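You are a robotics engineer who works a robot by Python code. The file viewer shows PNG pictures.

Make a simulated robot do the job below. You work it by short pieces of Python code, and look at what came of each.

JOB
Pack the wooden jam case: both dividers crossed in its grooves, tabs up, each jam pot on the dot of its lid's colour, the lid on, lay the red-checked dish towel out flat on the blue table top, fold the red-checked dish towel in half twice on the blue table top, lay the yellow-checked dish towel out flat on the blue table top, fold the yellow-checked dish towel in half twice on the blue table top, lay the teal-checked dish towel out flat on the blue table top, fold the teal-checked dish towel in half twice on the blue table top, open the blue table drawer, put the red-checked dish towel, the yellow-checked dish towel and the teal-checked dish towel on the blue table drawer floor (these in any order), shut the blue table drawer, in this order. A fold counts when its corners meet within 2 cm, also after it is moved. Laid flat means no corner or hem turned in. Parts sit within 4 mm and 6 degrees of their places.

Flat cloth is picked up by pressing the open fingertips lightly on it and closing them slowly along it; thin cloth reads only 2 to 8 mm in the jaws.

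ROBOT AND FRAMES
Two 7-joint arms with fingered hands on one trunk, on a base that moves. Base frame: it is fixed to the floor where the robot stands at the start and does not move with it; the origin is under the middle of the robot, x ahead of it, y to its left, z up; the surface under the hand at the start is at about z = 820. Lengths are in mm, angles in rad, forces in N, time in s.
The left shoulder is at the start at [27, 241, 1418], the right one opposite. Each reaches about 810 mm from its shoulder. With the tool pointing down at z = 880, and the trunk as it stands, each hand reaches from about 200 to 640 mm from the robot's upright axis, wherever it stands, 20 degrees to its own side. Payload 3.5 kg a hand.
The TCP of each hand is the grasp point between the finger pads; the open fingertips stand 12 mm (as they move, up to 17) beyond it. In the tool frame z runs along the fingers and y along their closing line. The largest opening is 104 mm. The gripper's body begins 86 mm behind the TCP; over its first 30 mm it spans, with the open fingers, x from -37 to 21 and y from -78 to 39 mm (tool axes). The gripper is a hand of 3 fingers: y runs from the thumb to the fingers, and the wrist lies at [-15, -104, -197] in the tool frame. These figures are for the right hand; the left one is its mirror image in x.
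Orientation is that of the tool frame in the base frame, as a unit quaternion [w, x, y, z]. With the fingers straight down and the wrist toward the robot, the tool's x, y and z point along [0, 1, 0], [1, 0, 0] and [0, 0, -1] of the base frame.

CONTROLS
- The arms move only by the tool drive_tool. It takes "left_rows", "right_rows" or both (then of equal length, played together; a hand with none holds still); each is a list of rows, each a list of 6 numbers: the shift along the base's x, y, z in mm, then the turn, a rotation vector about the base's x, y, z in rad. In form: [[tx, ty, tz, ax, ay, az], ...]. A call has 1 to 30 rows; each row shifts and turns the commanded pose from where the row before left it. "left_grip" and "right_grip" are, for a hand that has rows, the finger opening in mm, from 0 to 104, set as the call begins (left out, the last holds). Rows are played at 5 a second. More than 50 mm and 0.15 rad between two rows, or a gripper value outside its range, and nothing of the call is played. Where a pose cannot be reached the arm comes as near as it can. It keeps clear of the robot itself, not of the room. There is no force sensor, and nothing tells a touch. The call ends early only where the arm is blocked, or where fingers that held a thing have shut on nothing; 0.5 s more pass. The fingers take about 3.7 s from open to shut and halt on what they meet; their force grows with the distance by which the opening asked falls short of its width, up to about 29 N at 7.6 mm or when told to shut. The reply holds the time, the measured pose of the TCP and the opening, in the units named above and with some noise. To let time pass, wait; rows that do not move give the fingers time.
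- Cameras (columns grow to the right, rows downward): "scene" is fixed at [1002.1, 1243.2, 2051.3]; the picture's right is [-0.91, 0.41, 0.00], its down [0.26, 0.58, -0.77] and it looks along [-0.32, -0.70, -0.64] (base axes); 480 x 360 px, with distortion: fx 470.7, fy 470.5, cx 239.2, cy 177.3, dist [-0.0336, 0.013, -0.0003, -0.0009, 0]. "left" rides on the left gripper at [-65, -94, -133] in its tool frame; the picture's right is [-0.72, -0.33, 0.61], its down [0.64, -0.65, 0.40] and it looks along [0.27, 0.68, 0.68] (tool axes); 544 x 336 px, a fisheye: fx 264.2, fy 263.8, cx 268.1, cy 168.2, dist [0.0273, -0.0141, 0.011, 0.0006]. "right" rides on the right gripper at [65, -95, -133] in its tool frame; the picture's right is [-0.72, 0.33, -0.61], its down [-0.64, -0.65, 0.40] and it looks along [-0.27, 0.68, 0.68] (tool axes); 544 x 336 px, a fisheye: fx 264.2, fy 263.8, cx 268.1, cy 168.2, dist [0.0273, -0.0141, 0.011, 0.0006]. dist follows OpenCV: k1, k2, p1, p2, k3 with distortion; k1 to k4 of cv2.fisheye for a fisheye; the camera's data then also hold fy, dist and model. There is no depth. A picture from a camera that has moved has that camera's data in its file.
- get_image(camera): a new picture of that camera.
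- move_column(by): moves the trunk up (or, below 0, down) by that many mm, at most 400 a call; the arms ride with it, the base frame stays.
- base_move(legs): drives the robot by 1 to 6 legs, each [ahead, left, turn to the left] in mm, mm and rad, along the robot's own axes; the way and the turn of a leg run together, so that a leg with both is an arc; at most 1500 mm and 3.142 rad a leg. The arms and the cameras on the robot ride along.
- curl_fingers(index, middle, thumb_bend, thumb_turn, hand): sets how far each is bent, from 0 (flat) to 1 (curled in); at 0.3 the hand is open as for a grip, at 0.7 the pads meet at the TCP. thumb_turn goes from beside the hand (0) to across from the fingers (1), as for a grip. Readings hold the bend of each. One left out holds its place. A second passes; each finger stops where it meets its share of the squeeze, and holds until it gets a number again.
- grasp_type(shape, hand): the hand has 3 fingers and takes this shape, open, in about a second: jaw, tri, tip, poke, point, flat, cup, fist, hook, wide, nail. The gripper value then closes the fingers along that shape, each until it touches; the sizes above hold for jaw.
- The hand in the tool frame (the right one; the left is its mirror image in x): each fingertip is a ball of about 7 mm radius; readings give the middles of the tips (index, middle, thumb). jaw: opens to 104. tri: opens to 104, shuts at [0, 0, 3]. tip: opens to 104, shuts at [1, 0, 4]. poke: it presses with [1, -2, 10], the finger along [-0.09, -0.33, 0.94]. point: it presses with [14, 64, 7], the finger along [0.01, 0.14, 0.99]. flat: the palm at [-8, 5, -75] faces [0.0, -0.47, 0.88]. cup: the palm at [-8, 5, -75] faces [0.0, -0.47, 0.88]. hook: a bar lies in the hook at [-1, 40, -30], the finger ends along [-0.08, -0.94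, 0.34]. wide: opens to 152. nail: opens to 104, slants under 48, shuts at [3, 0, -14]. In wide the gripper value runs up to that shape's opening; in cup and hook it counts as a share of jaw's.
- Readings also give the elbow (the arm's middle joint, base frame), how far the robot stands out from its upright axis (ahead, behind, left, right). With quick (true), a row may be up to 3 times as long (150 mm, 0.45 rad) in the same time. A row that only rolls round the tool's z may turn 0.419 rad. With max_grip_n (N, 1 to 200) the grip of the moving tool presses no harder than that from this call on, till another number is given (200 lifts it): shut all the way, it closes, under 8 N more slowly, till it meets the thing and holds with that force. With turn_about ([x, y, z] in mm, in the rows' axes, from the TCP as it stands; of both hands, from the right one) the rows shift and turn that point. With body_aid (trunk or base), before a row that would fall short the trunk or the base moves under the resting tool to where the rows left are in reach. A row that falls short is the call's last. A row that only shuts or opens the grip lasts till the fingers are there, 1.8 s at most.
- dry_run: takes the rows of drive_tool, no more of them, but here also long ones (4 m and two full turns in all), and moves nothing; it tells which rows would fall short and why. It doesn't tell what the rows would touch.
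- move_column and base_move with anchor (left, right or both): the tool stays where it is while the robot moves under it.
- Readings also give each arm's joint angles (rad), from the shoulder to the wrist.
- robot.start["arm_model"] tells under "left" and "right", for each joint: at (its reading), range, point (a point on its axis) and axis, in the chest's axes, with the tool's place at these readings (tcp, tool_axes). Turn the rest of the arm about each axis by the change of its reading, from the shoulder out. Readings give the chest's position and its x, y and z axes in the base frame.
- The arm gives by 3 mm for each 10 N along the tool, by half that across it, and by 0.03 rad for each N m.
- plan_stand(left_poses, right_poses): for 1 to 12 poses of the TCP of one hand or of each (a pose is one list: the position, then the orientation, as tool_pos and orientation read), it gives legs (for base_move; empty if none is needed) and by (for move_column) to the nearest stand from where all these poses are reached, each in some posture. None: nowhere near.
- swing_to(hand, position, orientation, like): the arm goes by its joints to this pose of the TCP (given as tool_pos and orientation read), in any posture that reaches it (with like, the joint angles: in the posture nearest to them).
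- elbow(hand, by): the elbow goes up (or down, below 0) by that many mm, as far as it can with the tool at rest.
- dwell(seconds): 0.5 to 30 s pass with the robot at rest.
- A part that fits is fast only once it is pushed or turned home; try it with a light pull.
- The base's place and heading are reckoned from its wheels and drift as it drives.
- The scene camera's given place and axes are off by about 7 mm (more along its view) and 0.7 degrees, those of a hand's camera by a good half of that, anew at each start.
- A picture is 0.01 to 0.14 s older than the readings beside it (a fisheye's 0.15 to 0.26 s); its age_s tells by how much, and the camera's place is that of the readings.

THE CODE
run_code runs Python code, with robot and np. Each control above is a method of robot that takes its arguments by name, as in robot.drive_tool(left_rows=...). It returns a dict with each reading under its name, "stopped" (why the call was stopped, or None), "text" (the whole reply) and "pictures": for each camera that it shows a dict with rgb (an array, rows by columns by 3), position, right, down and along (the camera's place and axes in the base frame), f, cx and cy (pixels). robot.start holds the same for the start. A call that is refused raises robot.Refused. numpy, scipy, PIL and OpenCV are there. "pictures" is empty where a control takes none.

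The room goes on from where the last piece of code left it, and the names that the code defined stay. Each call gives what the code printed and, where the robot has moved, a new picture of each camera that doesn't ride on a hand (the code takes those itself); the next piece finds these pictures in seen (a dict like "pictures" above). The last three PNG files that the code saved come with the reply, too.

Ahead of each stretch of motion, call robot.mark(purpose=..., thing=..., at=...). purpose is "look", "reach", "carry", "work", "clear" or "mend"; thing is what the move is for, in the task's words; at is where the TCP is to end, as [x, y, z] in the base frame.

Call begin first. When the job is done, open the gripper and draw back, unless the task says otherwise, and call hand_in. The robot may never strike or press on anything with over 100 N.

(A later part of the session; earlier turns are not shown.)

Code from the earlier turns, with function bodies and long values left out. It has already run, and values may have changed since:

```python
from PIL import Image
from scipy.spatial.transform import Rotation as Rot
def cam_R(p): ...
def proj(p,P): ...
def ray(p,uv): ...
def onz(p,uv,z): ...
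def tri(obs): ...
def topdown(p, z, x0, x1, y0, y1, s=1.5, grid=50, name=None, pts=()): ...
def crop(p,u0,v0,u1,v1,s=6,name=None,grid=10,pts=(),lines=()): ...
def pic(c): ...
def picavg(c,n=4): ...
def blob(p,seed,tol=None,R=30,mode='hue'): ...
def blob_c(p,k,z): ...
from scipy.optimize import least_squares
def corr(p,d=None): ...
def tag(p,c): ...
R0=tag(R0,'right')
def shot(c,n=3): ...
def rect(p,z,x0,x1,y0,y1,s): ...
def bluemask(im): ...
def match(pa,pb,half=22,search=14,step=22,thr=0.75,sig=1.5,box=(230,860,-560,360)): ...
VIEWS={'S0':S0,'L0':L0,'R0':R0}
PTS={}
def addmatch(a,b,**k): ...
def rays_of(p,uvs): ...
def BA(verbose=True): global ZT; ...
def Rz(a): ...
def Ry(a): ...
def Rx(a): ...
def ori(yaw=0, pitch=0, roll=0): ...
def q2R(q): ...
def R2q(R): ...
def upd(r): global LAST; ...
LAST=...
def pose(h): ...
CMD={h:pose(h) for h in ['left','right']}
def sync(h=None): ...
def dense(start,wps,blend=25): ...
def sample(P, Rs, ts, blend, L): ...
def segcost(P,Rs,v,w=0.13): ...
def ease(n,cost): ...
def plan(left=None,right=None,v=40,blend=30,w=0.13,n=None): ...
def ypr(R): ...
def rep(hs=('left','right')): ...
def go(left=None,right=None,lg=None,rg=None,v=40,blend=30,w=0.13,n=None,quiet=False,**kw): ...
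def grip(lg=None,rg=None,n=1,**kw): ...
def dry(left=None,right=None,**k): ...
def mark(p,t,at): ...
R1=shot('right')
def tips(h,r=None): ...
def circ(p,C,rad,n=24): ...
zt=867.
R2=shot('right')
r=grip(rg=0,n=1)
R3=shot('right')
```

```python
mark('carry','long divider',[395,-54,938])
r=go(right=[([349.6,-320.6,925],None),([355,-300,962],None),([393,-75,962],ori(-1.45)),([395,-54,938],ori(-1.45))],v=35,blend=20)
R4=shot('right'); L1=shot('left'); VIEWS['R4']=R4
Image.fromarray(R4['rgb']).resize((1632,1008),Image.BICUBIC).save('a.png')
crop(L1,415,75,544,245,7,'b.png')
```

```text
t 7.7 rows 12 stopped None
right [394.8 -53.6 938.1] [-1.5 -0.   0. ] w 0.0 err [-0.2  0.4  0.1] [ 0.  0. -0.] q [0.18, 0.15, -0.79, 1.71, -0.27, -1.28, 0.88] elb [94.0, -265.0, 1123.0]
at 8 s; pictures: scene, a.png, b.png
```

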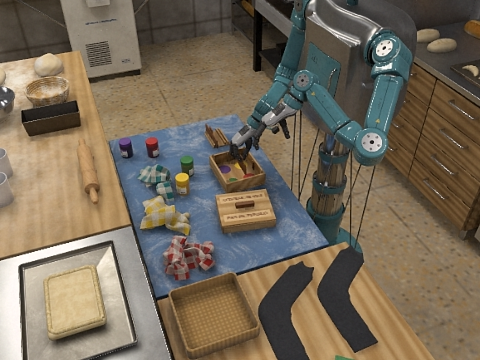

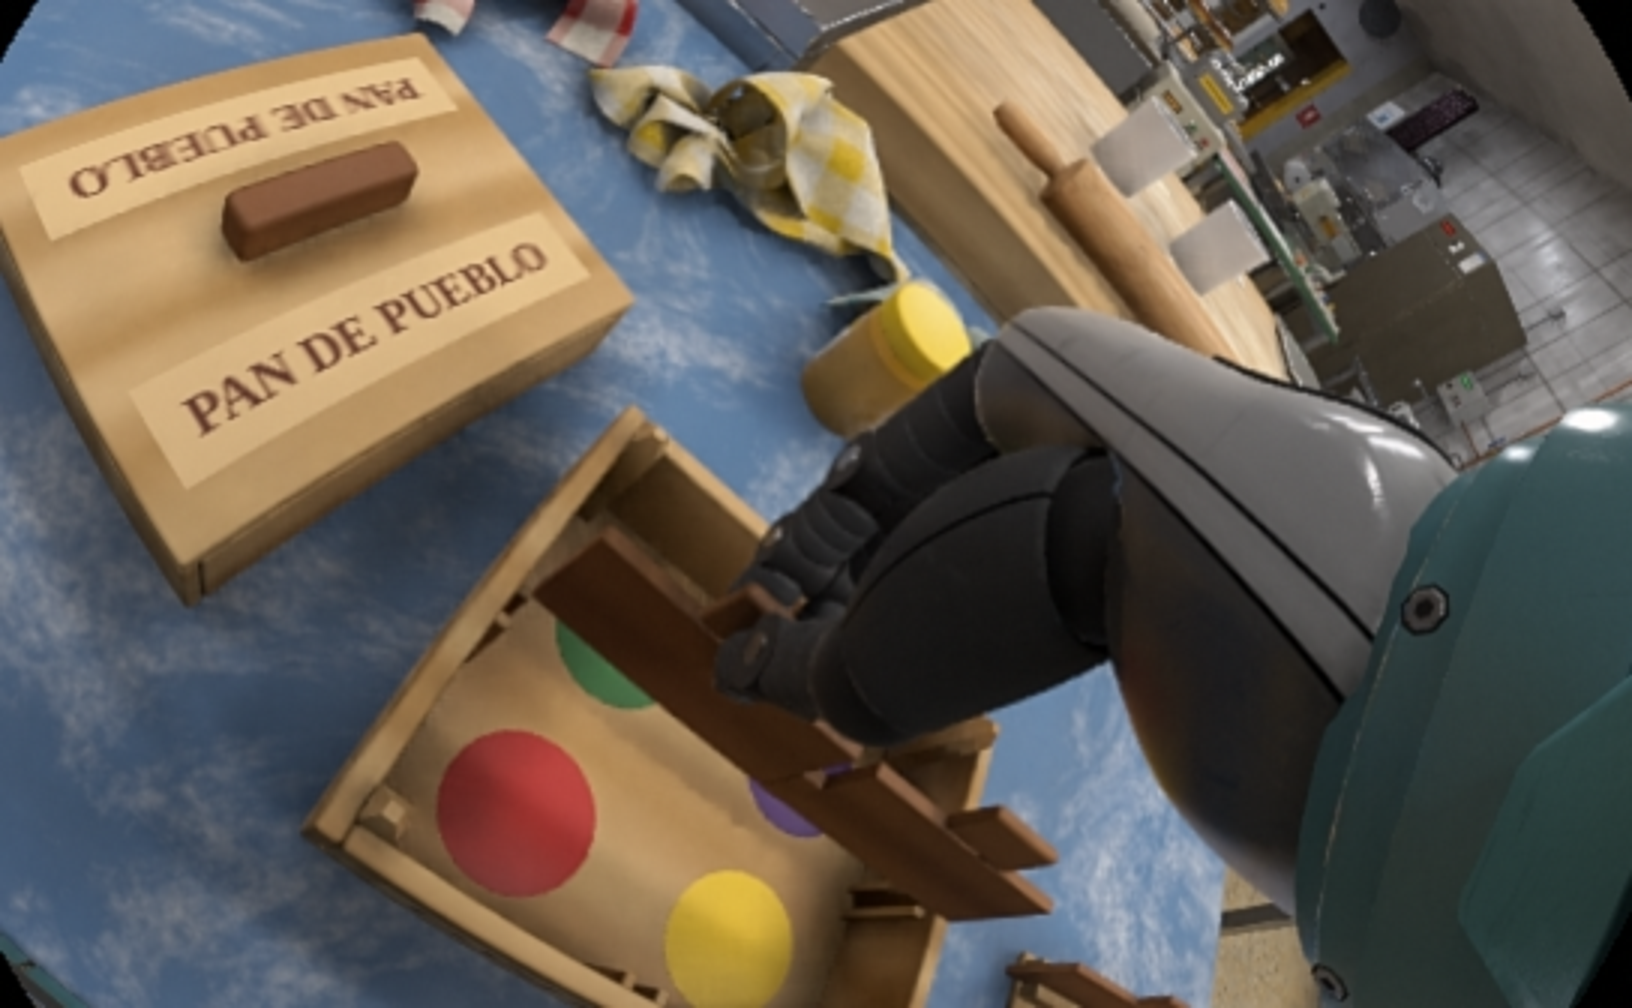

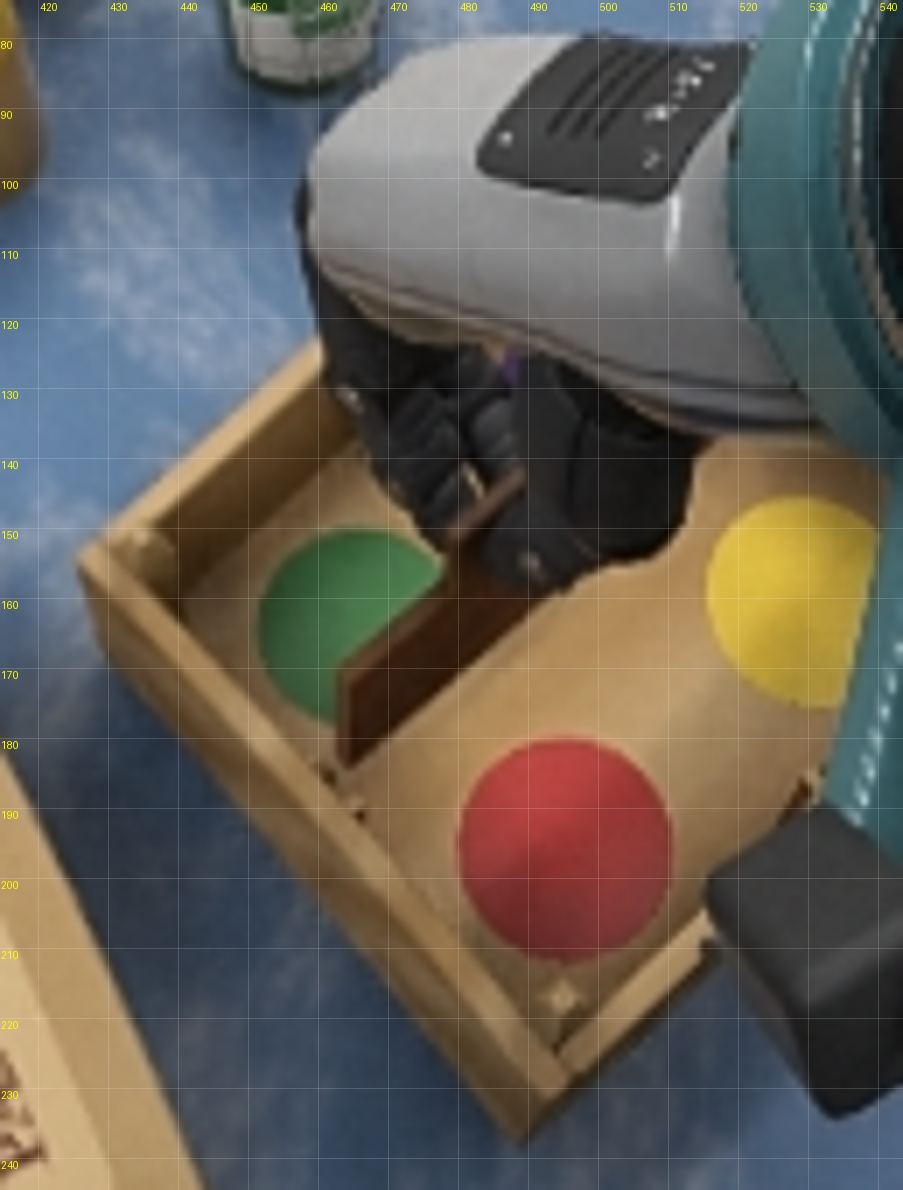

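```python
crop(R4,145,125,245,235,10,'a.png')
crop(R4,270,230,370,330,10,'b.png')
print(addmatch('R4','R0'),addmatch('R4','L0'),addmatch('R4','R1'))
for n,s_ in [('red',(172,270))]:
    k=blob(R4,s_,R=34); c=blob_c(R4,k,827); print(n,c); PTS['dot_'+n].append(('R4',tuple(c[0])))
crop(R4,40,140,230,320,6,'c.png')
```

```text
18 25 6
red (array([173.07086631, 268.20043203]), array([361.2, -54.2]), np.float64(24.0), np.float64(2.3))
at 8 s; pictures: a.png, b.png, c.png
```

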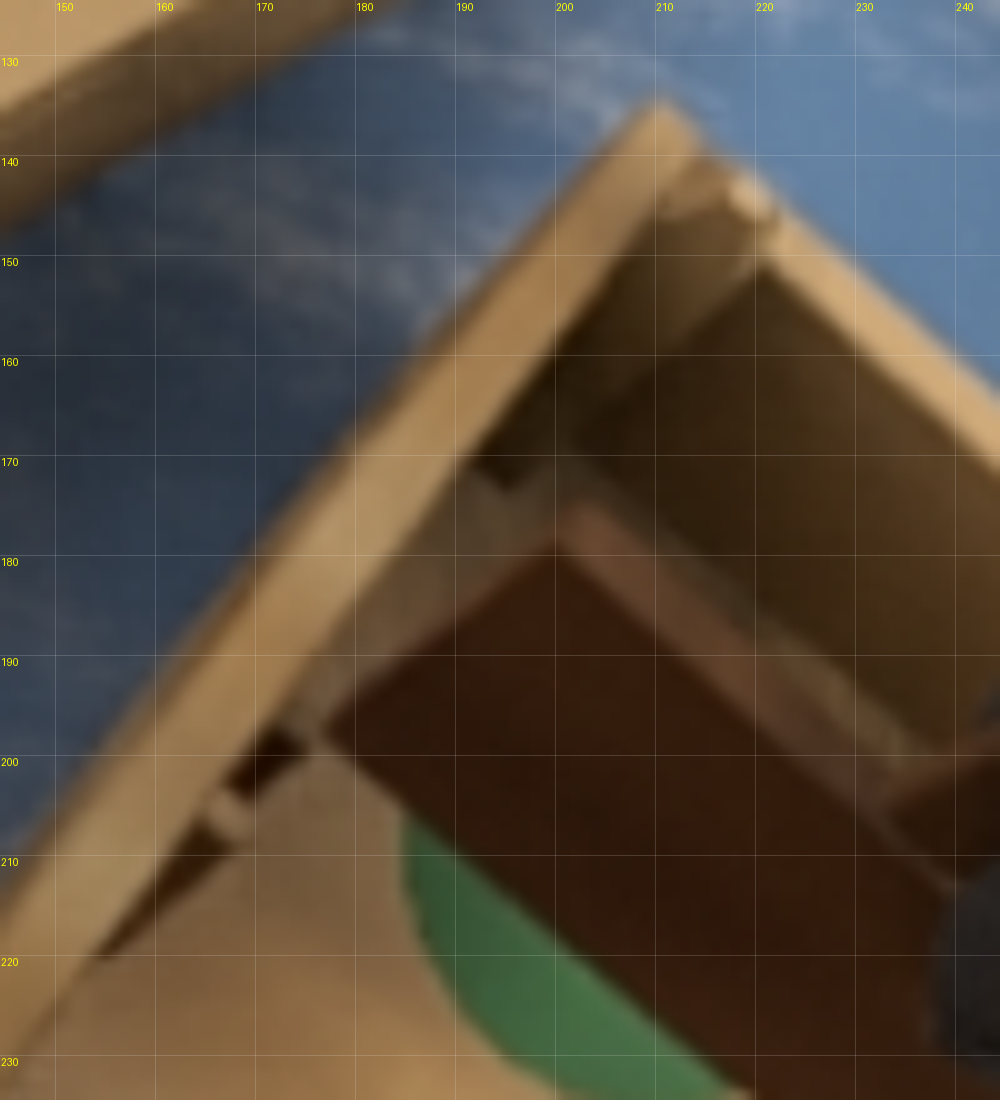

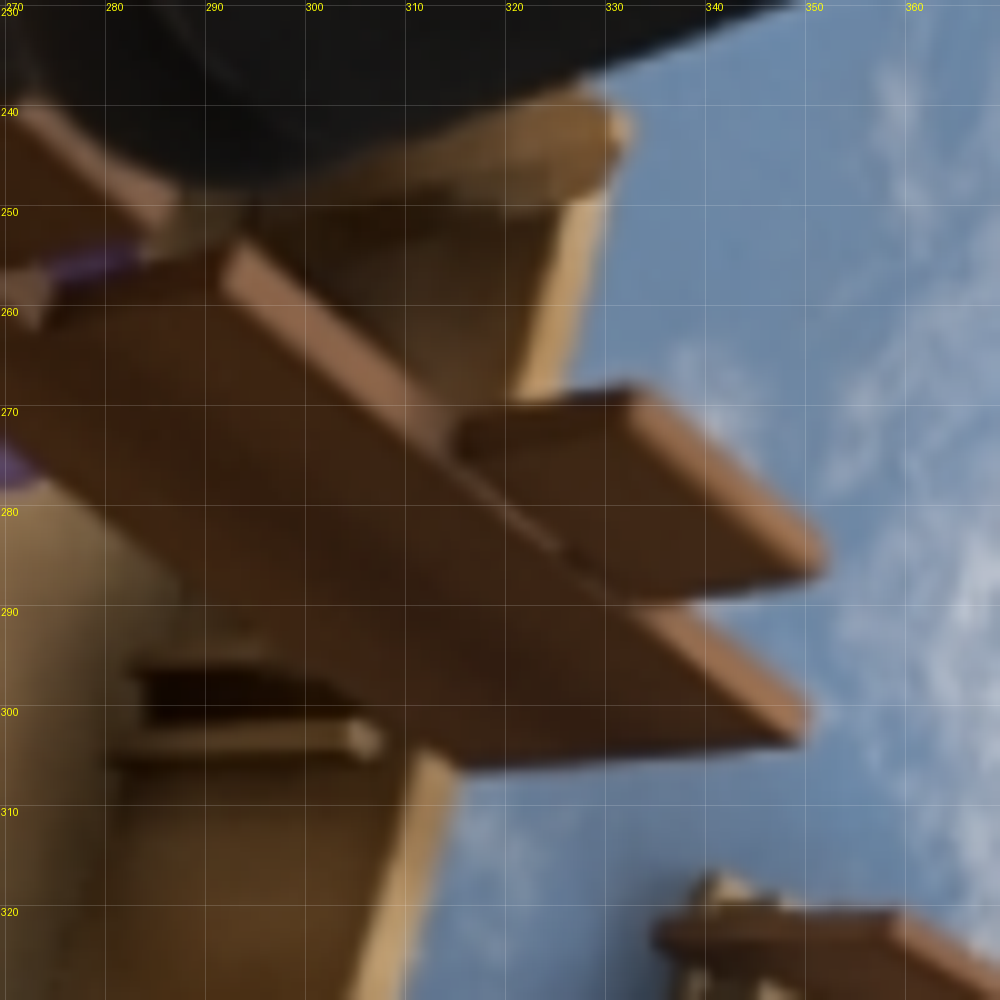

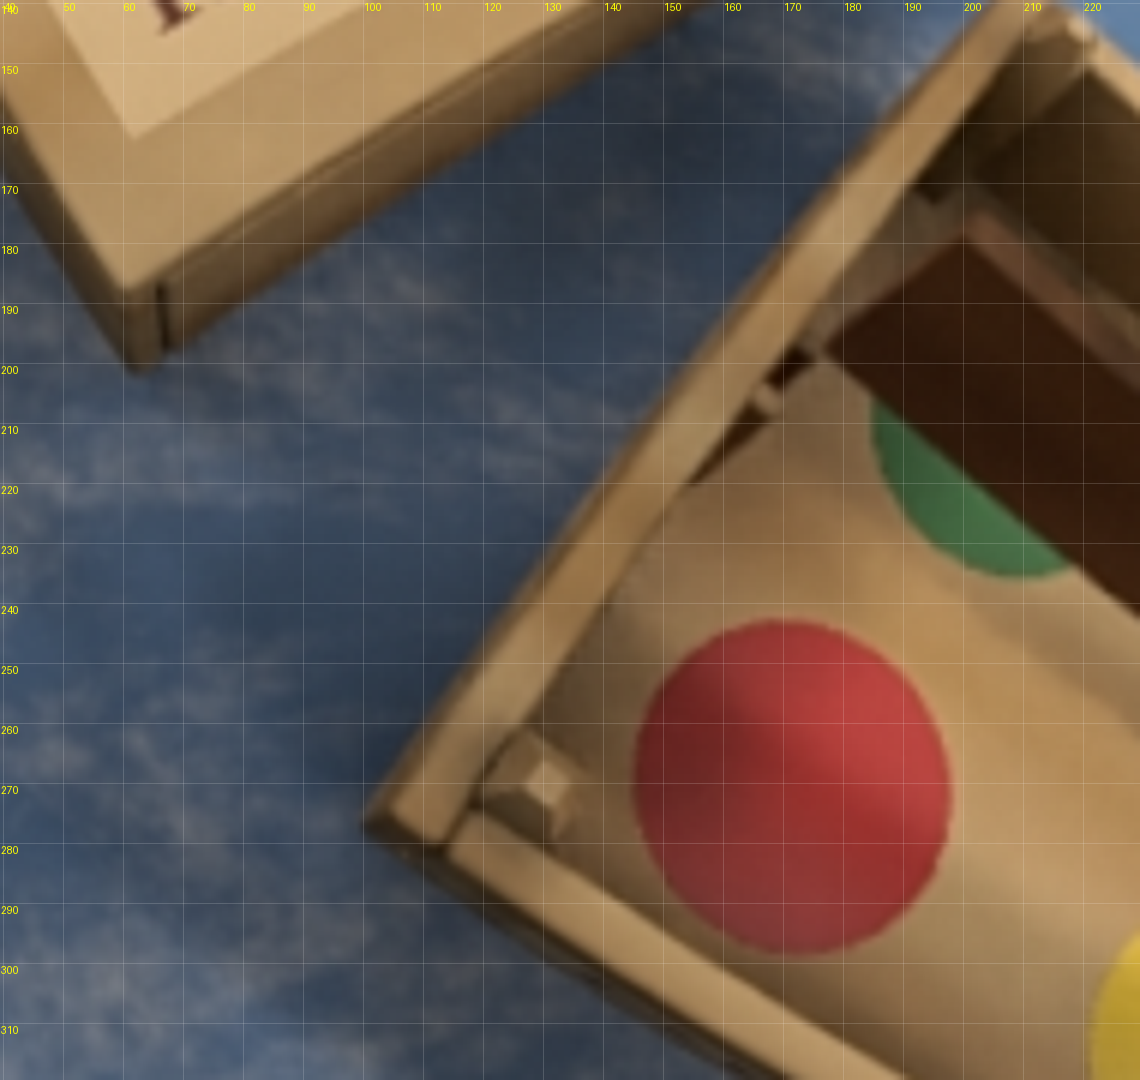

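```python
PTS['dot_red'][-1]=('R4',tuple(proj(corr(R4),np.mean([onz(corr(R4),q,826) for q in [(145,270),(198,272),(171,242.7),(172.5,298.5)]],0))))
k=blob(R4,(172,270),R=34,tol=0.12); c=blob_c(R4,k,826); print(c); PTS['dot_red'][-1]=('R4',tuple(c[0]))
PTS['ribLn'].append(('R4',(167.2,206))); PTS['ribRn'].append(('R4',(306,303.3)))
PTS['cFL'].append(('R4',(210.7,133.8))); PTS['cNL'].append(('R4',(104,274.8)))
PTS['lidNR'].append(('R4',(60,188))); PTS['lidFR'].append(('R4',(211.5,99.5))); PTS['lidFL'].append(('R4',(141,10)))
X=BA()
def fitpose(model,obs,x0,prior=None):
    def f(x):
        R=Rot.from_rotvec(x[3:]).as_matrix()
        r=[proj(corr(p),x[:3]+R@np.array(model[n],float))-uv for p,n,uv in obs]
        r=np.concatenate(r)/0.4
        if prior is not None: r=np.r_[r,(x-x0)/prior]
        return r
    s=least_squares(f,np.array(x0,float),x_scale=[1,1,1,.01,.01,.01]); print('res',(s.fun[:2*len(obs)]*0.4).round(1)); print('pos',s.x[:3].round(1),'rot deg',np.degrees(s.x[3:]).round(2)); return s.x
# model from the rack view R1 (origin: bottom centre)
r=corr(R1); P0=X['longLtop'][0]; zt=P0[2]
a=onz(r,(157.8,216.5),zt); b=onz(r,(284,306.8),zt); print(a,b,np.linalg.norm(a-b),X['longLbot'][0],X['longLtop'][0])
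Ld=np.linalg.norm(a-b)/2; Hd=zt-X['longLbot'][0][2]
MD={'Lb':[-2.3,Ld,0],'Lt':[-2.3,Ld,Hd],'Rb':[-2.3,-Ld,0],'Rt':[-2.3,-Ld,Hd]}
x=fitpose(MD,[(R1,'Lb',(147.8,225.8)),(R1,'Lt',(157.8,216.5)),(R1,'Rb',(263,307)),(R1,'Rt',(284,306.8))],[350,-370,823,0,0,0])
x=fitpose(MD,[(R4,'Lb',(176.6,198)),(R4,'Lt',(199.8,178.7)),(R4,'Rb',(315.5,306.8)),(R4,'Rt',(349.5,304)),(L1,'Lb',(465.2,184.3)),(L1,'Lt',(464.2,171))],[395,-102,882,0,0,0])
R_=Rot.from_rotvec(x[3:]).as_matrix()
print('ends',x[:3]+R_@[0,Ld,0],x[:3]+R_@[0,-Ld,0]); print('grooves',(X['ribLn'][0]+X['ribLf'][0])/2,(X['ribRn'][0]+X['ribRf'][0])/2)
```

```text
(array([172.38662887, 270.34516643]), array([359.3, -54.8]), np.float64(26.0), np.float64(0.27))
scene [  1.5   5.2 -21.6] [ 0.41 -0.26 -0.16] sd [4.  3.7 5.2] [0.11 0.13 0.13]
left [-2.2  0.7  5. ] [ 0.17 -0.25 -0.32] sd [2.1 2.1 2.1] [0.13 0.12 0.11]
right [ 5.2  6.3 -2.4] [ 0.22 -0.25  0.54] sd [2.1 2.2 2.1] [0.09 0.09 0.09]
ZT 816.0 2.3 plane rms 0.79 254
dot_green [435.1 -59.4 824.2] [0.1 0.1 0.1]
dot_red [358.7 -57.3 824.8] [0.  0.1 0.1]
dot_purple [ 432.3 -149.9  824.6] [0.1 0.1 0.5 0.1]
dot_yellow [ 356.9 -148.   823.7] [0. 0.]
cFL [481.1  -8.  872.7] [0.4 0.2 0.5 0.2]
cFR [ 475.7 -204.   871.2] [0.3 0.4 0.4 0.1]
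cNR [ 310.2 -200.   872. ] [0.4 0.7 0.2]
cNL [314.7  -3.7 873.4] [0.2 0.3 0.1]
lidFR [539.1  16.4 856. ] [0.3 0.4 0.1]
lidFL [579.5 176.7 857.9] [0.4 0.2 0.2]
lidNL [388.3 224.5 858. ] [0.1 0.2]
lidNR [347.6  63.3 857.9] [0.  0.3 0.1]
ribFl [468.9 -99.9 866.1] [0.1 0.1 0.2]
ribFr [ 468.2 -111.4  866.2] [0.1 0.1 0.1]
ribRf [ 398.8 -191.2  866.7] [0.  0.3 0.3]
ribRn [ 387.3 -190.7  867.2] [0.4 0.1 0.1]
ribLn [392.5 -15.5 865.4] [0.2 0.1 0.2 0.2]
ribLf [404.  -15.7 865.7] [0.2 0.2]
ribNl [323.7 -96.1 866. ] [0.3 0.3 0.3]
ribNr [ 323.5 -107.8  865.7] [0.4 0.4]
longLbot [ 349.8 -283.6  821.4] [0.  0.1 0. ]
longLtop [ 349.8 -283.4  862.5] [0.  0.1 0.1]
shortLbot [ 399.1 -299.2  823.2] [0.1 0.1 0.1]
shorttabL [ 399.  -355.8  882.5] [0.3 0.3]
shortLtop [ 398.7 -299.1  863.9] [0.1 0.1]
tab1L [ 348.6 -312.2  883.3] [0.2 0.2]
[ 349.41456819 -283.60397137  862.5       ] [ 345.58227389 -462.66577194  862.5       ] 179.10280540640423 [ 349.8 -283.6  821.4] [ 349.8 -283.4  862.5]
res [-0.  -0.1  0.   0.1  0.1  0.1 -0.1 -0.1]
pos [ 349.8 -373.3  821. ] rot deg [-0.07  0.18 -1.22]
res [-0.1  0.1  0.7  0.1  0.5  0.4 -0.4 -0.3 -0.9  0.   0.2  1.1]
pos [ 391.7 -105.   881.6] rot deg [ 1.78  2.31 -3.36]
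ends [396.97754672 -15.67684677 884.22864756] [ 386.38213679 -194.38617593  878.88749933]
grooves [398.25 -15.6  865.55] [ 393.05 -190.95  866.95]
at 8 s; pictures: none, as the robot has not moved
```

```python
xr=np.array([349.8,-373.3,821.,*np.radians([-0.07,0.18,-1.22])]); Rr=Rot.from_rotvec(xr[3:]).as_matrix()
def onplane(p,uv,P0,n):
    v=ray(p,uv); o=np.array(p['position']); return o+v*(np.dot(np.array(P0)-o,n)/np.dot(v,n))
def tomodel(p,uv,xo): return (Rr.T@(onplane(corr(p),uv,xr[:3]+Rr@[xo,0,0],Rr[:,0])-xr[:3])).round(1)
for n,uv,xo in [('slotR',(229,270.7),-2.3),('slotL',(223.6,266.6),-2.3),('t2L',(259,281.7),-1.7),('t2R',(277.5,295),-1.7),('t1L',(188,231.3),-1.7),('t1b',(181.3,235.3),-1.7)]:
    MD[n]=tomodel(R1,uv,xo); print(n,MD[n])
obs=[(R4,'Lb',(176.6,198)),(R4,'Lt',(199.8,178.7)),(R4,'Rb',(315.5,306.8)),(R4,'Rt',(349.5,304)),(R4,'slotR',(291.3,258.3)),(R4,'slotL',(285.3,253)),(R4,'t2L',(332,271)),(R4,'t2R',(351,287.3)),(R4,'t1b',(233,205.5))]
for ob in (obs,obs+[(L1,'Lb',(465.2,184.3)),(L1,'Lt',(464.2,171))]):
    x=fitpose(MD,ob,[395,-102,882,0,0,0]); R_=Rot.from_rotvec(x[3:]).as_matrix()
    print('ends',(x[:3]+R_@[0,Ld,0]).round(1),(x[:3]+R_@[0,-Ld,0]).round(1),'pinch',(x[:3]+R_@[0,50,53]).round(1))
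def outline(x,L,H):
    R_=Rot.from_rotvec(x[3:]).as_matrix()
    return [x[:3]+R_@np.array(q) for q in [[-2.3,L,0],[-2.3,L,H],[-2.3,-L,H],[-2.3,-L,0],[-2.3,L,0]]]
crop(corr(R4),150,160,370,320,6,'a.png',lines=[outline(x,Ld,Hd)],pts=tips('right'))
print(tips('right'),LAST['right_fingertips'])
```

```text
slotR [-2.3 -4.  41.3]
slotL [-2.3  4.  42. ]
t2L [ -1.7 -31.   61.8]
t2R [ -1.7 -61.1  59.4]
t1L [-1.7 59.7 58.8]
t1b [-1.7 59.4 40.1]
res [-0.1 -0.5  0.5 -0.4  0.5  0.4 -0.3 -0.2  0.5 -0.3  0.4 -0.7  0.7 -0.5
 -1.   0.5 -1.1  1.6]
pos [ 391.8 -104.8  881.7] rot deg [ 1.67  2.04 -3.54]
ends [397.4 -15.5 884.3] [ 386.2 -194.1  879.2] pinch [396.8 -56.5 936.1]
res [-0.1 -0.2  0.7 -0.3  0.4  0.6 -0.4 -0.2  0.5 -0.3  0.5 -0.7  0.7 -0.6
 -1.   0.4 -0.9  1.7 -1.1 -0.  -0.   1. ]
pos [ 391.7 -104.9  881.6] rot deg [ 1.72  2.38 -3.54]
ends [397.2 -15.6 884.2] [ 386.1 -194.3  879. ] pinch [396.9 -56.7 936. ]
[[401.74034765 -48.17491249 934.3       ]
 [399.81063469 -65.03125278 934.1       ]
 [387.80226832 -53.42181105 935.4       ]] [[5.6, 6.8, 3.8], [-11.3, 5.3, 4.0], [0.0, -7.0, 2.7]]
at 8 s; pictures: a.png
```

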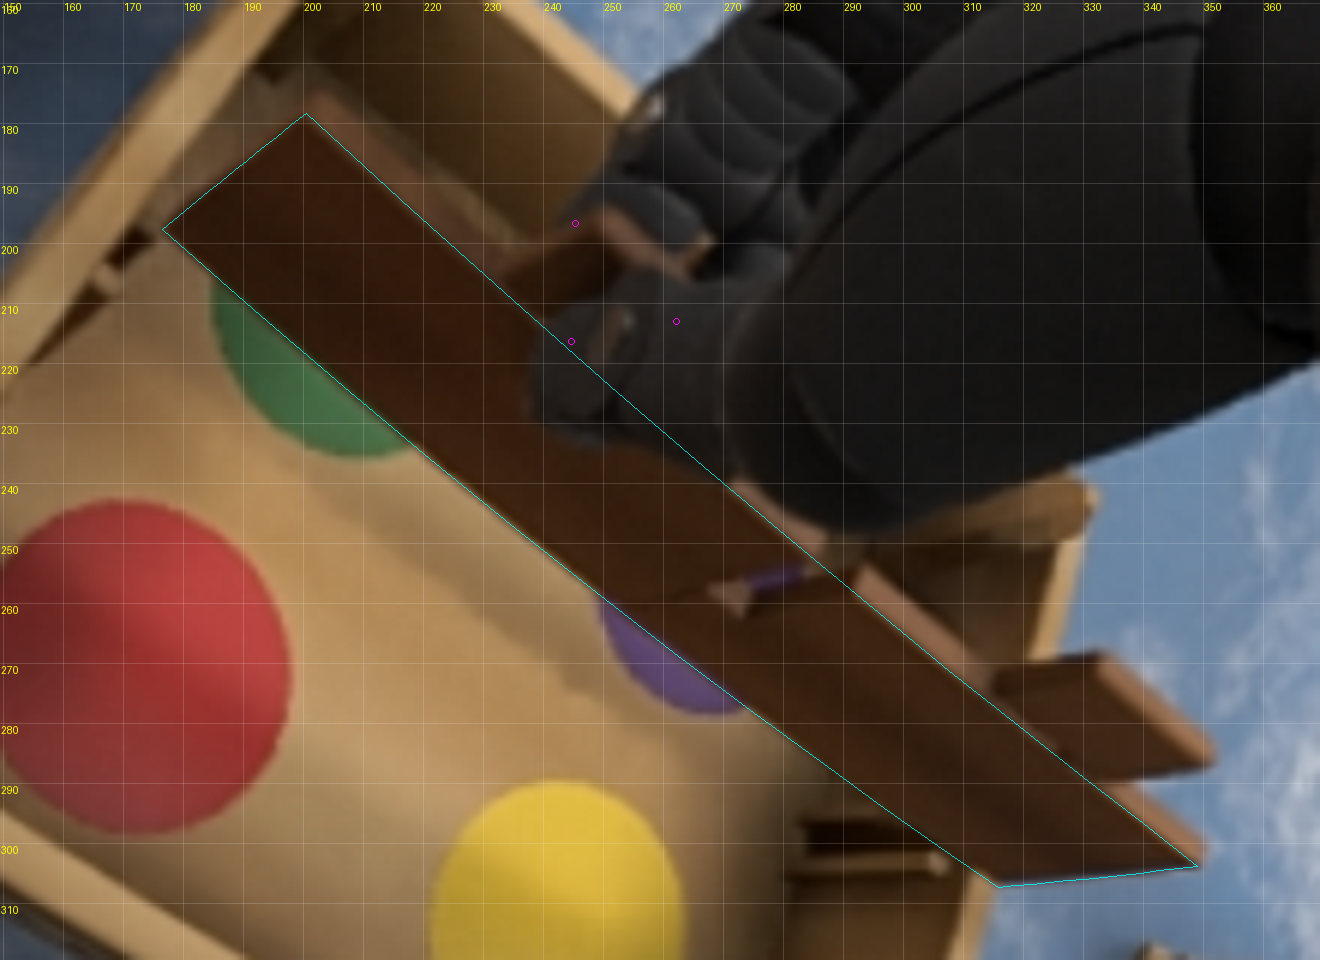

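```python
def hand_for(h,x,ppos,pR):
    p,R=CMD[h]; Ro=Rot.from_rotvec(x[3:]).as_matrix(); D=pR@Ro.T
    return np.array(ppos)+D@(p-x[:3]), D@R
xx=np.array([391.8,-104.8,881.7,*np.radians([1.7,2.0,-3.5])])
tp,tR=hand_for('right',xx,[395.7,-103.3,875],Rz(-1.55)); print(tp,ypr(tR))
mark('carry','long divider',tp)
r=go(right=[(tp,tR)],v=10,n=2)
R5=shot('right'); L2=shot('left'); VIEWS['R5']=R5
crop(R5,145,125,245,235,10,'a.png')
crop(R5,270,230,370,330,10,'b.png')
crop(L2,440,140,510,210,12,'c.png')
```

```text
[395.22434541 -50.77922265 929.78970432] [ 0.5  2.  -1.7]
t 8.4 rows 2 stopped None
right [395.2 -50.6 929.5] [ 0.4  2.2 -1.9] w 0.0 err [-0.   0.2 -0.3] [-0.2 -0.2 -0.2] q [0.17, 0.15, -0.83, 1.68, -0.33, -1.24, 0.88] elb [92.0, -264.0, 1123.0]
at 8 s; pictures: scene, a.png, b.png, c.png
```

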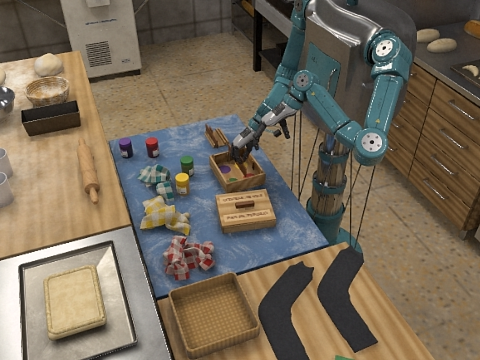

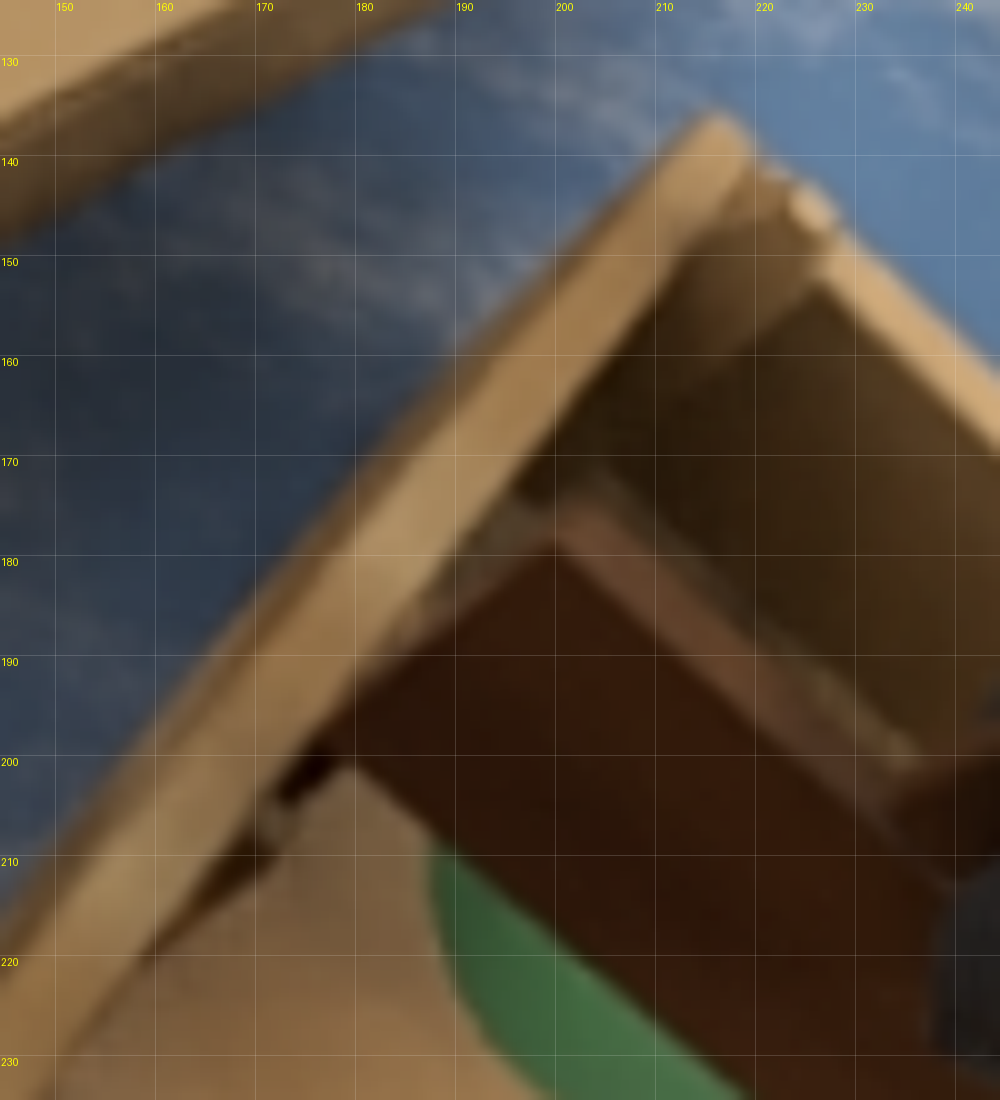

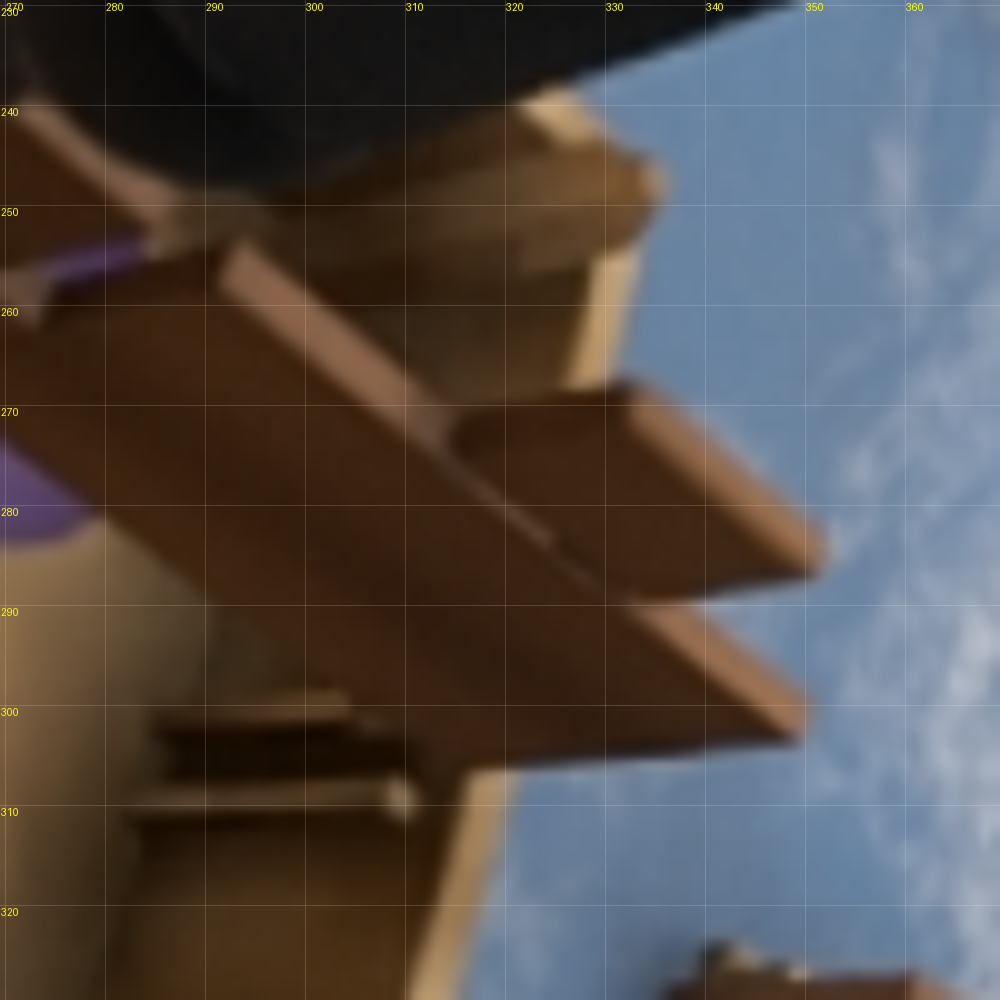

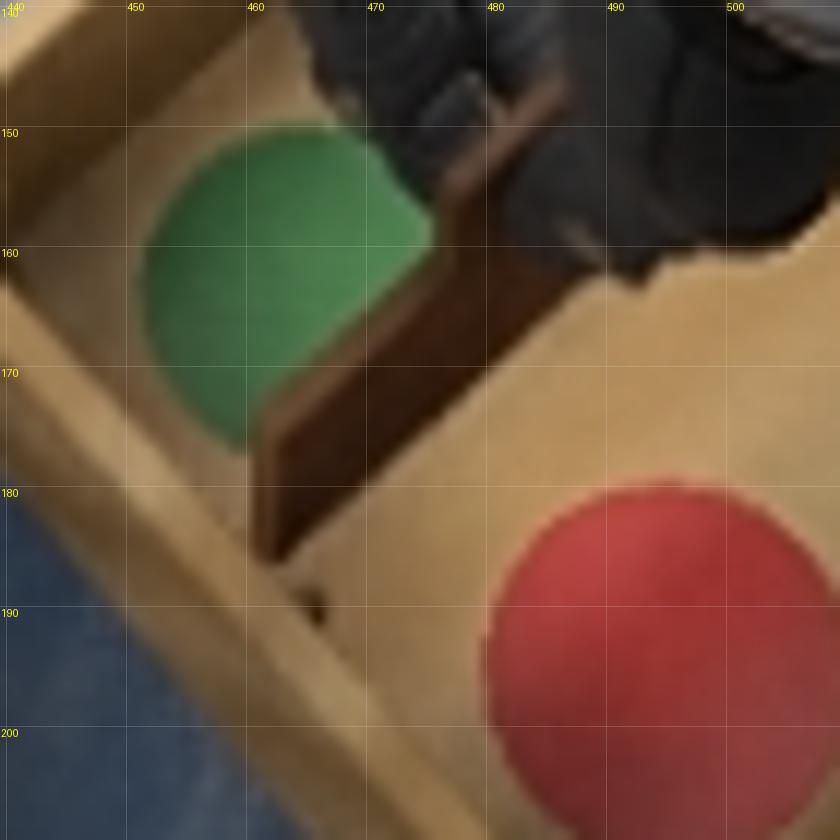

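```python
r=corr(R5); l=corr(L2)
print('Lb tri',tri([(r,(176.6,198)),(l,(462.7,186.6))]))
for z in (873,875,877): print(z,'Lb',onz(r,(176.6,198),z).round(1),onz(l,(462.7,186.6),z).round(1),'Rb',onz(r,(315.5,306.6),z).round(1))
print('left wall inner',[onz(r,q,872.5).round(1) for q in [(171.5,203.3),(190,179),(158,221)]],[onz(l,q,872.5).round(1) for q in [(460.5,185.5),(470,196)]])
print('right wall inner',[onz(r,q,872).round(1) for q in [(316.3,307),(310.3,329),(326,268)]])
print('ribs',onz(r,(171.8,207),865.7).round(1),onz(r,(309.5,309.5),866.5).round(1),onz(l,(464.8,189.7),865.7).round(1))
```

```text
Lb tri (array([396.8, -14.4, 873.1]), [[-0.3, -0.1], [0.1, -0.2]])
873 Lb [397.  -14.7 873. ] [396.7 -14.2 873. ] Rb [ 392.4 -194.7  873. ]
875 Lb [395.9 -14.4 875. ] [396.2 -13.7 875. ] Rb [ 391.3 -192.5  875. ]
877 Lb [394.7 -14.2 877. ] [395.7 -13.2 877. ] Rb [ 390.3 -190.3  877. ]
left wall inner [array([390.6, -14. , 872.5]), array([419.9, -14.4, 872.5]), array([371.4, -13.4, 872.5])] [array([400.5, -13. , 872.5]), array([378.1, -12.8, 872.5])]
right wall inner [array([ 393.1, -197.2,  872. ]), array([ 367.3, -196.7,  872. ]), array([ 443.4, -198.2,  872. ])]
ribs [391.7 -16.8 865.7] [ 389.  -193.7  866.5] [392.6 -15.1 865.7]
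at 8 s; pictures: none, as the robot has not moved
```

```python
p,R=CMD['right']; p=p+[-0.8,-1.5,0]; R=Rz(0.55)@R
mark('carry','long divider',p+[0,0,-49])
r=go(right=[(p+[0,0,-1],R),(p+[0,0,-19],R)],v=7,blend=0.5)
R6=shot('right',2); L3=shot('left',2)
crop(R6,145,150,370,330,6,'a.png')
crop(L3,440,140,510,210,12,'c.png')
```

```text
t 9.8 rows 5 stopped None
right [396.1 -53.2 916.1] [ 0.8  2.5 -1.6] w 0.0 err [ 1.7 -0.9  5.3] [ 0.2 -0.5 -0.2] q [0.16, 0.15, -0.82, 1.64, -0.33, -1.18, 0.9] elb [90.0, -266.0, 1123.0]
at 10 s; pictures: scene, a.png, c.png
```

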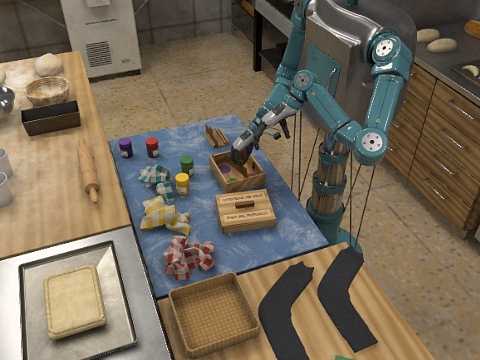

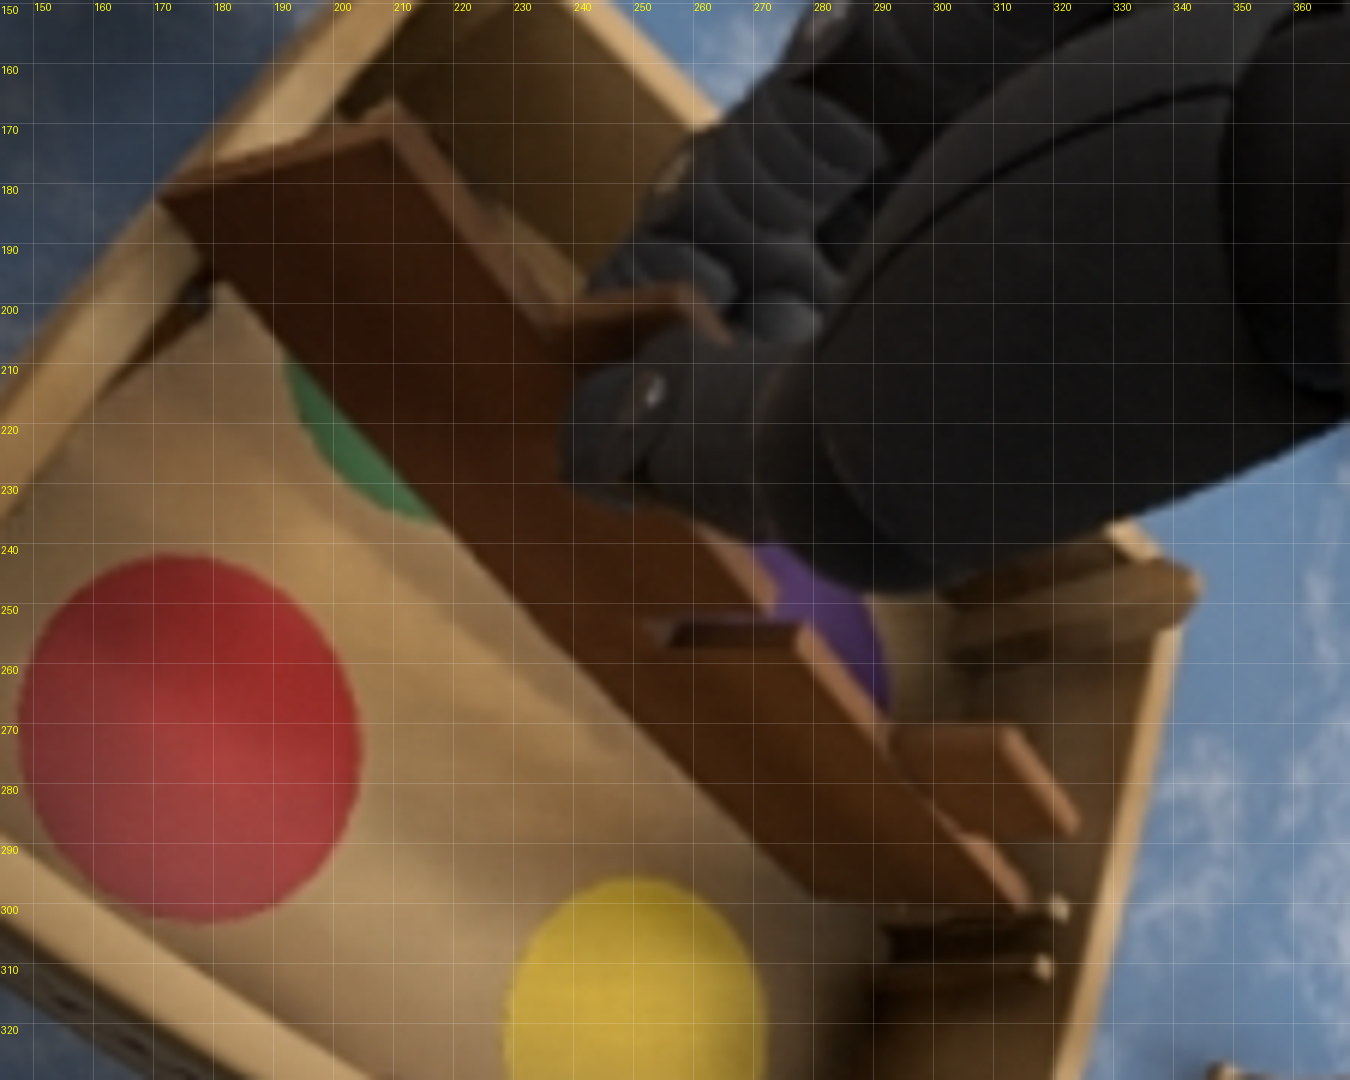

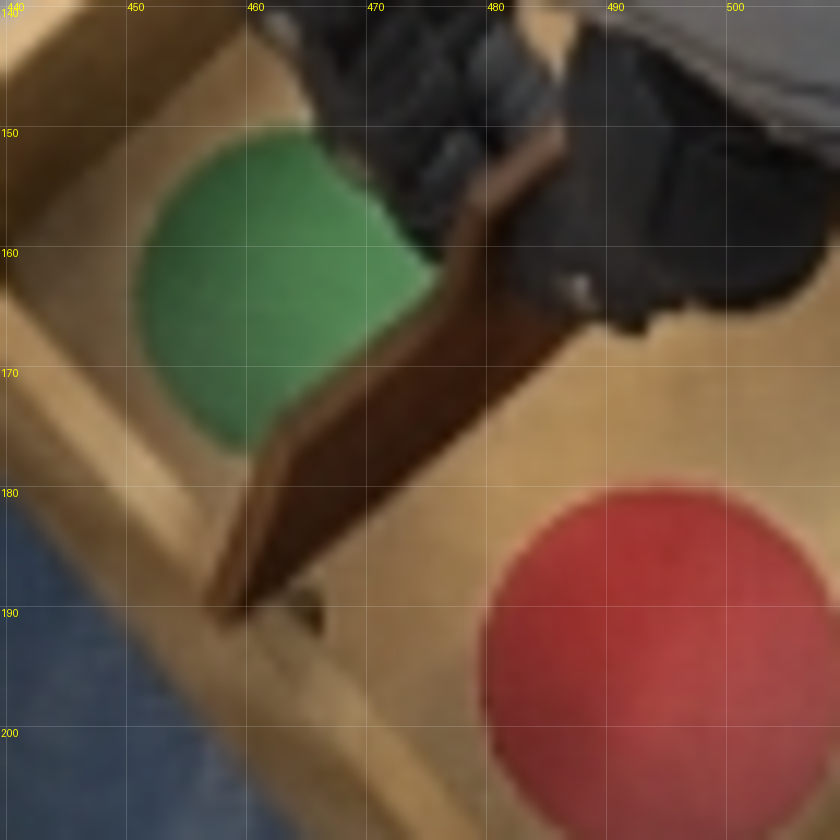

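```python
obs=[(R6,'Lb',(170.5,183)),(R6,'Lt',(208,172.5)),(R6,'Rb',(279.5,299.3)),(R6,'Rt',(314.5,301.3)),(R6,'slotR',(277,257)),(R6,'slotL',(272.7,252)),(R6,'t2L',(311,272.5)),(R6,'t2R',(323,288.7)),(R6,'t1L',(256,200)),(L3,'Lb',(459.5,191.8)),(L3,'Lt',(463.7,177))]
x=fitpose(MD,obs,[395,-95,850,0.25,0,0]); R_=Rot.from_rotvec(x[3:]).as_matrix()
print('ends',(x[:3]+R_@[0,Ld,0]).round(1),(x[:3]+R_@[0,-Ld,0]).round(1),'pinch',(x[:3]+R_@[0,50,53]).round(1))
r=corr(R6)
print('ribs',onz(r,(177.5,200),865.7).round(1),onz(r,(318.5,310.7),866.5).round(1),onz(r,(321,300.8),866.5).round(1))
x6=x.copy(); pose6=pose('right')
CMD['right']=pose('right')
tp,tR=hand_for('right',x6,[395.7,-105,879],Rz(-1.55)); print(tp,ypr(tR)); print(LAST['right_fingertips'])
crop(r,145,150,370,330,6,'a.png',lines=[outline(x,Ld,Hd)])
```

```text
res [-0.8  0.   0.4 -0.5  0.6  0.3 -0.1 -0.3 -0.2  0.3  0.3 -0.3  1.3  0.2
 -1.3 -0.3 -0.9  0.5 -0.5 -0.3  0.9 -1.2]
pos [397.1 -89.8 850.8] rot deg [17.    0.97  0.93]
ends [395.9  -4.2 877. ] [ 398.3 -175.4  824.6] pinch [397.5 -57.5 916.1]
ribs [393.6 -17.8 865.7] [ 388.4 -194.4  866.5] [ 400.  -194.5  866.5]
[395.8871086  -50.90193189 930.70118038] [ -0.8   3.2 -18.6]
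[[6.7, 5.7, 2.8], [-9.0, 5.9, 4.3], [0.1, -6.3, 3.1]]
at 10 s; pictures: a.png
```

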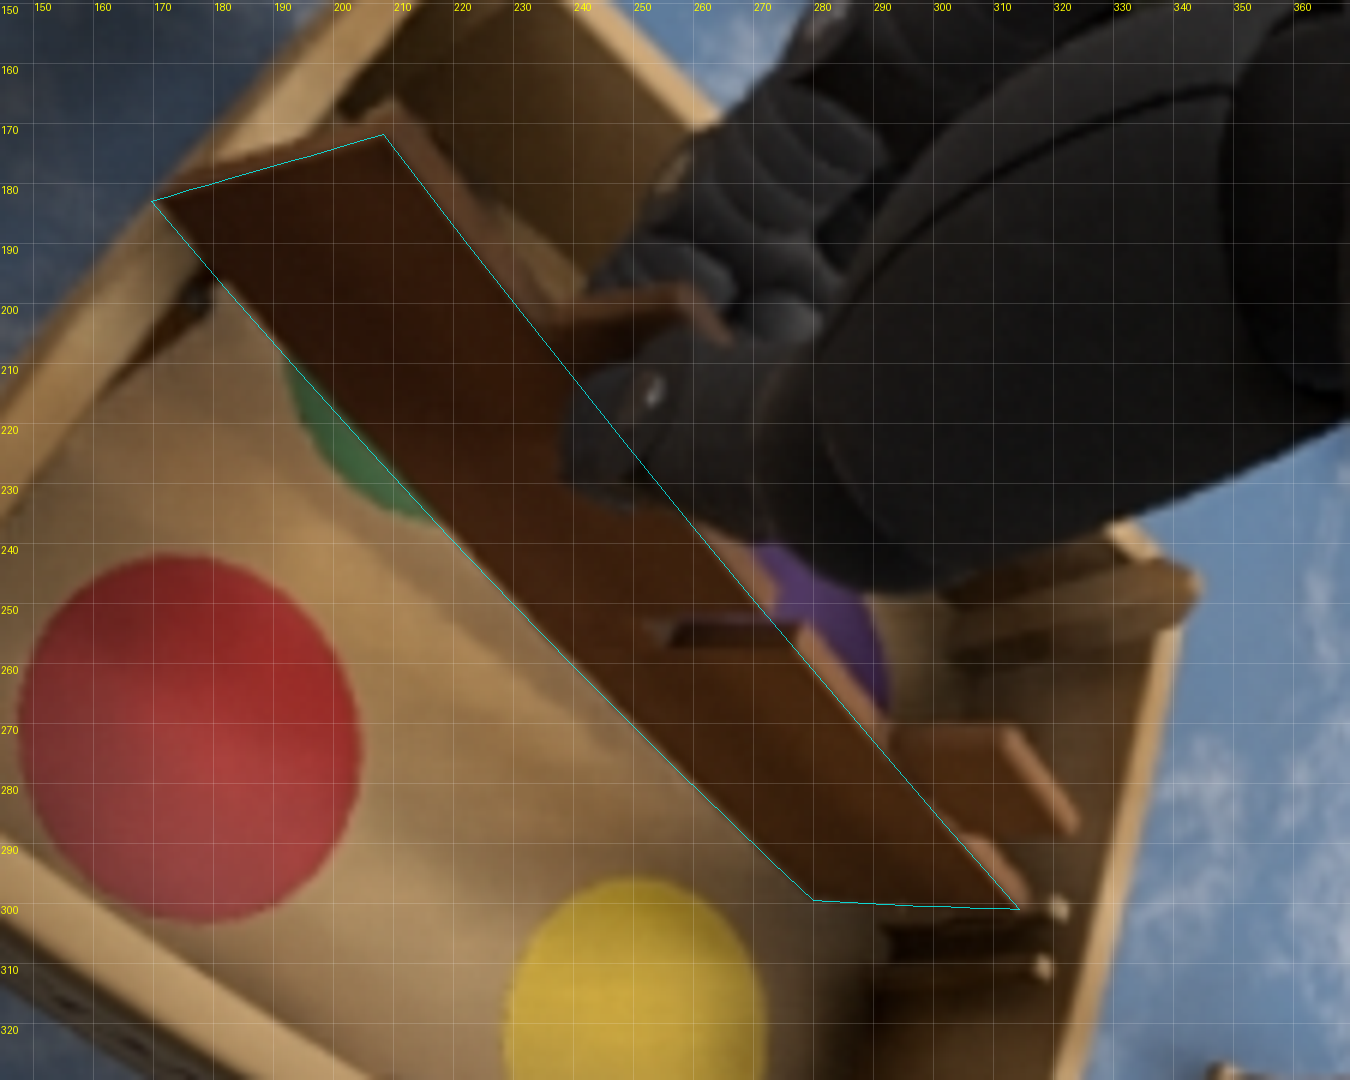

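```python
tp,tR=hand_for('right',x6,[395.9,-105.3,882],Rz(-1.55)); print(tp,ypr(tR))
p6,R6_=pose6
CMD['right']=(p.copy()+[0,0,-19],R.copy())
mark('mend','long divider',tp)
r=go(right=[(p6+[0,0,22],R6_),(tp+[0,0,4],tR),(tp,tR)],v=15,w=0.08,blend=10)
R7=shot('right'); L4=shot('left'); VIEWS['R7']=R7
crop(R7,145,150,370,330,6,'a.png')
crop(L4,440,100,544,210,9,'c.png')
```

```text
[396.0871086  -51.20193189 933.70118038] [ -0.8   3.2 -18.6]
t 11.7 rows 8 stopped None
right [396.2 -51.3 934.2] [ -0.8   3.4 -18.5] w 0.0 err [ 0.1 -0.1  0.5] [ 0.  -0.2 -0.1] q [0.23, 0.01, -0.92, 1.52, -0.56, -1.45, 0.85] elb [108.0, -221.0, 1127.0]
at 12 s; pictures: scene, a.png, c.png
```

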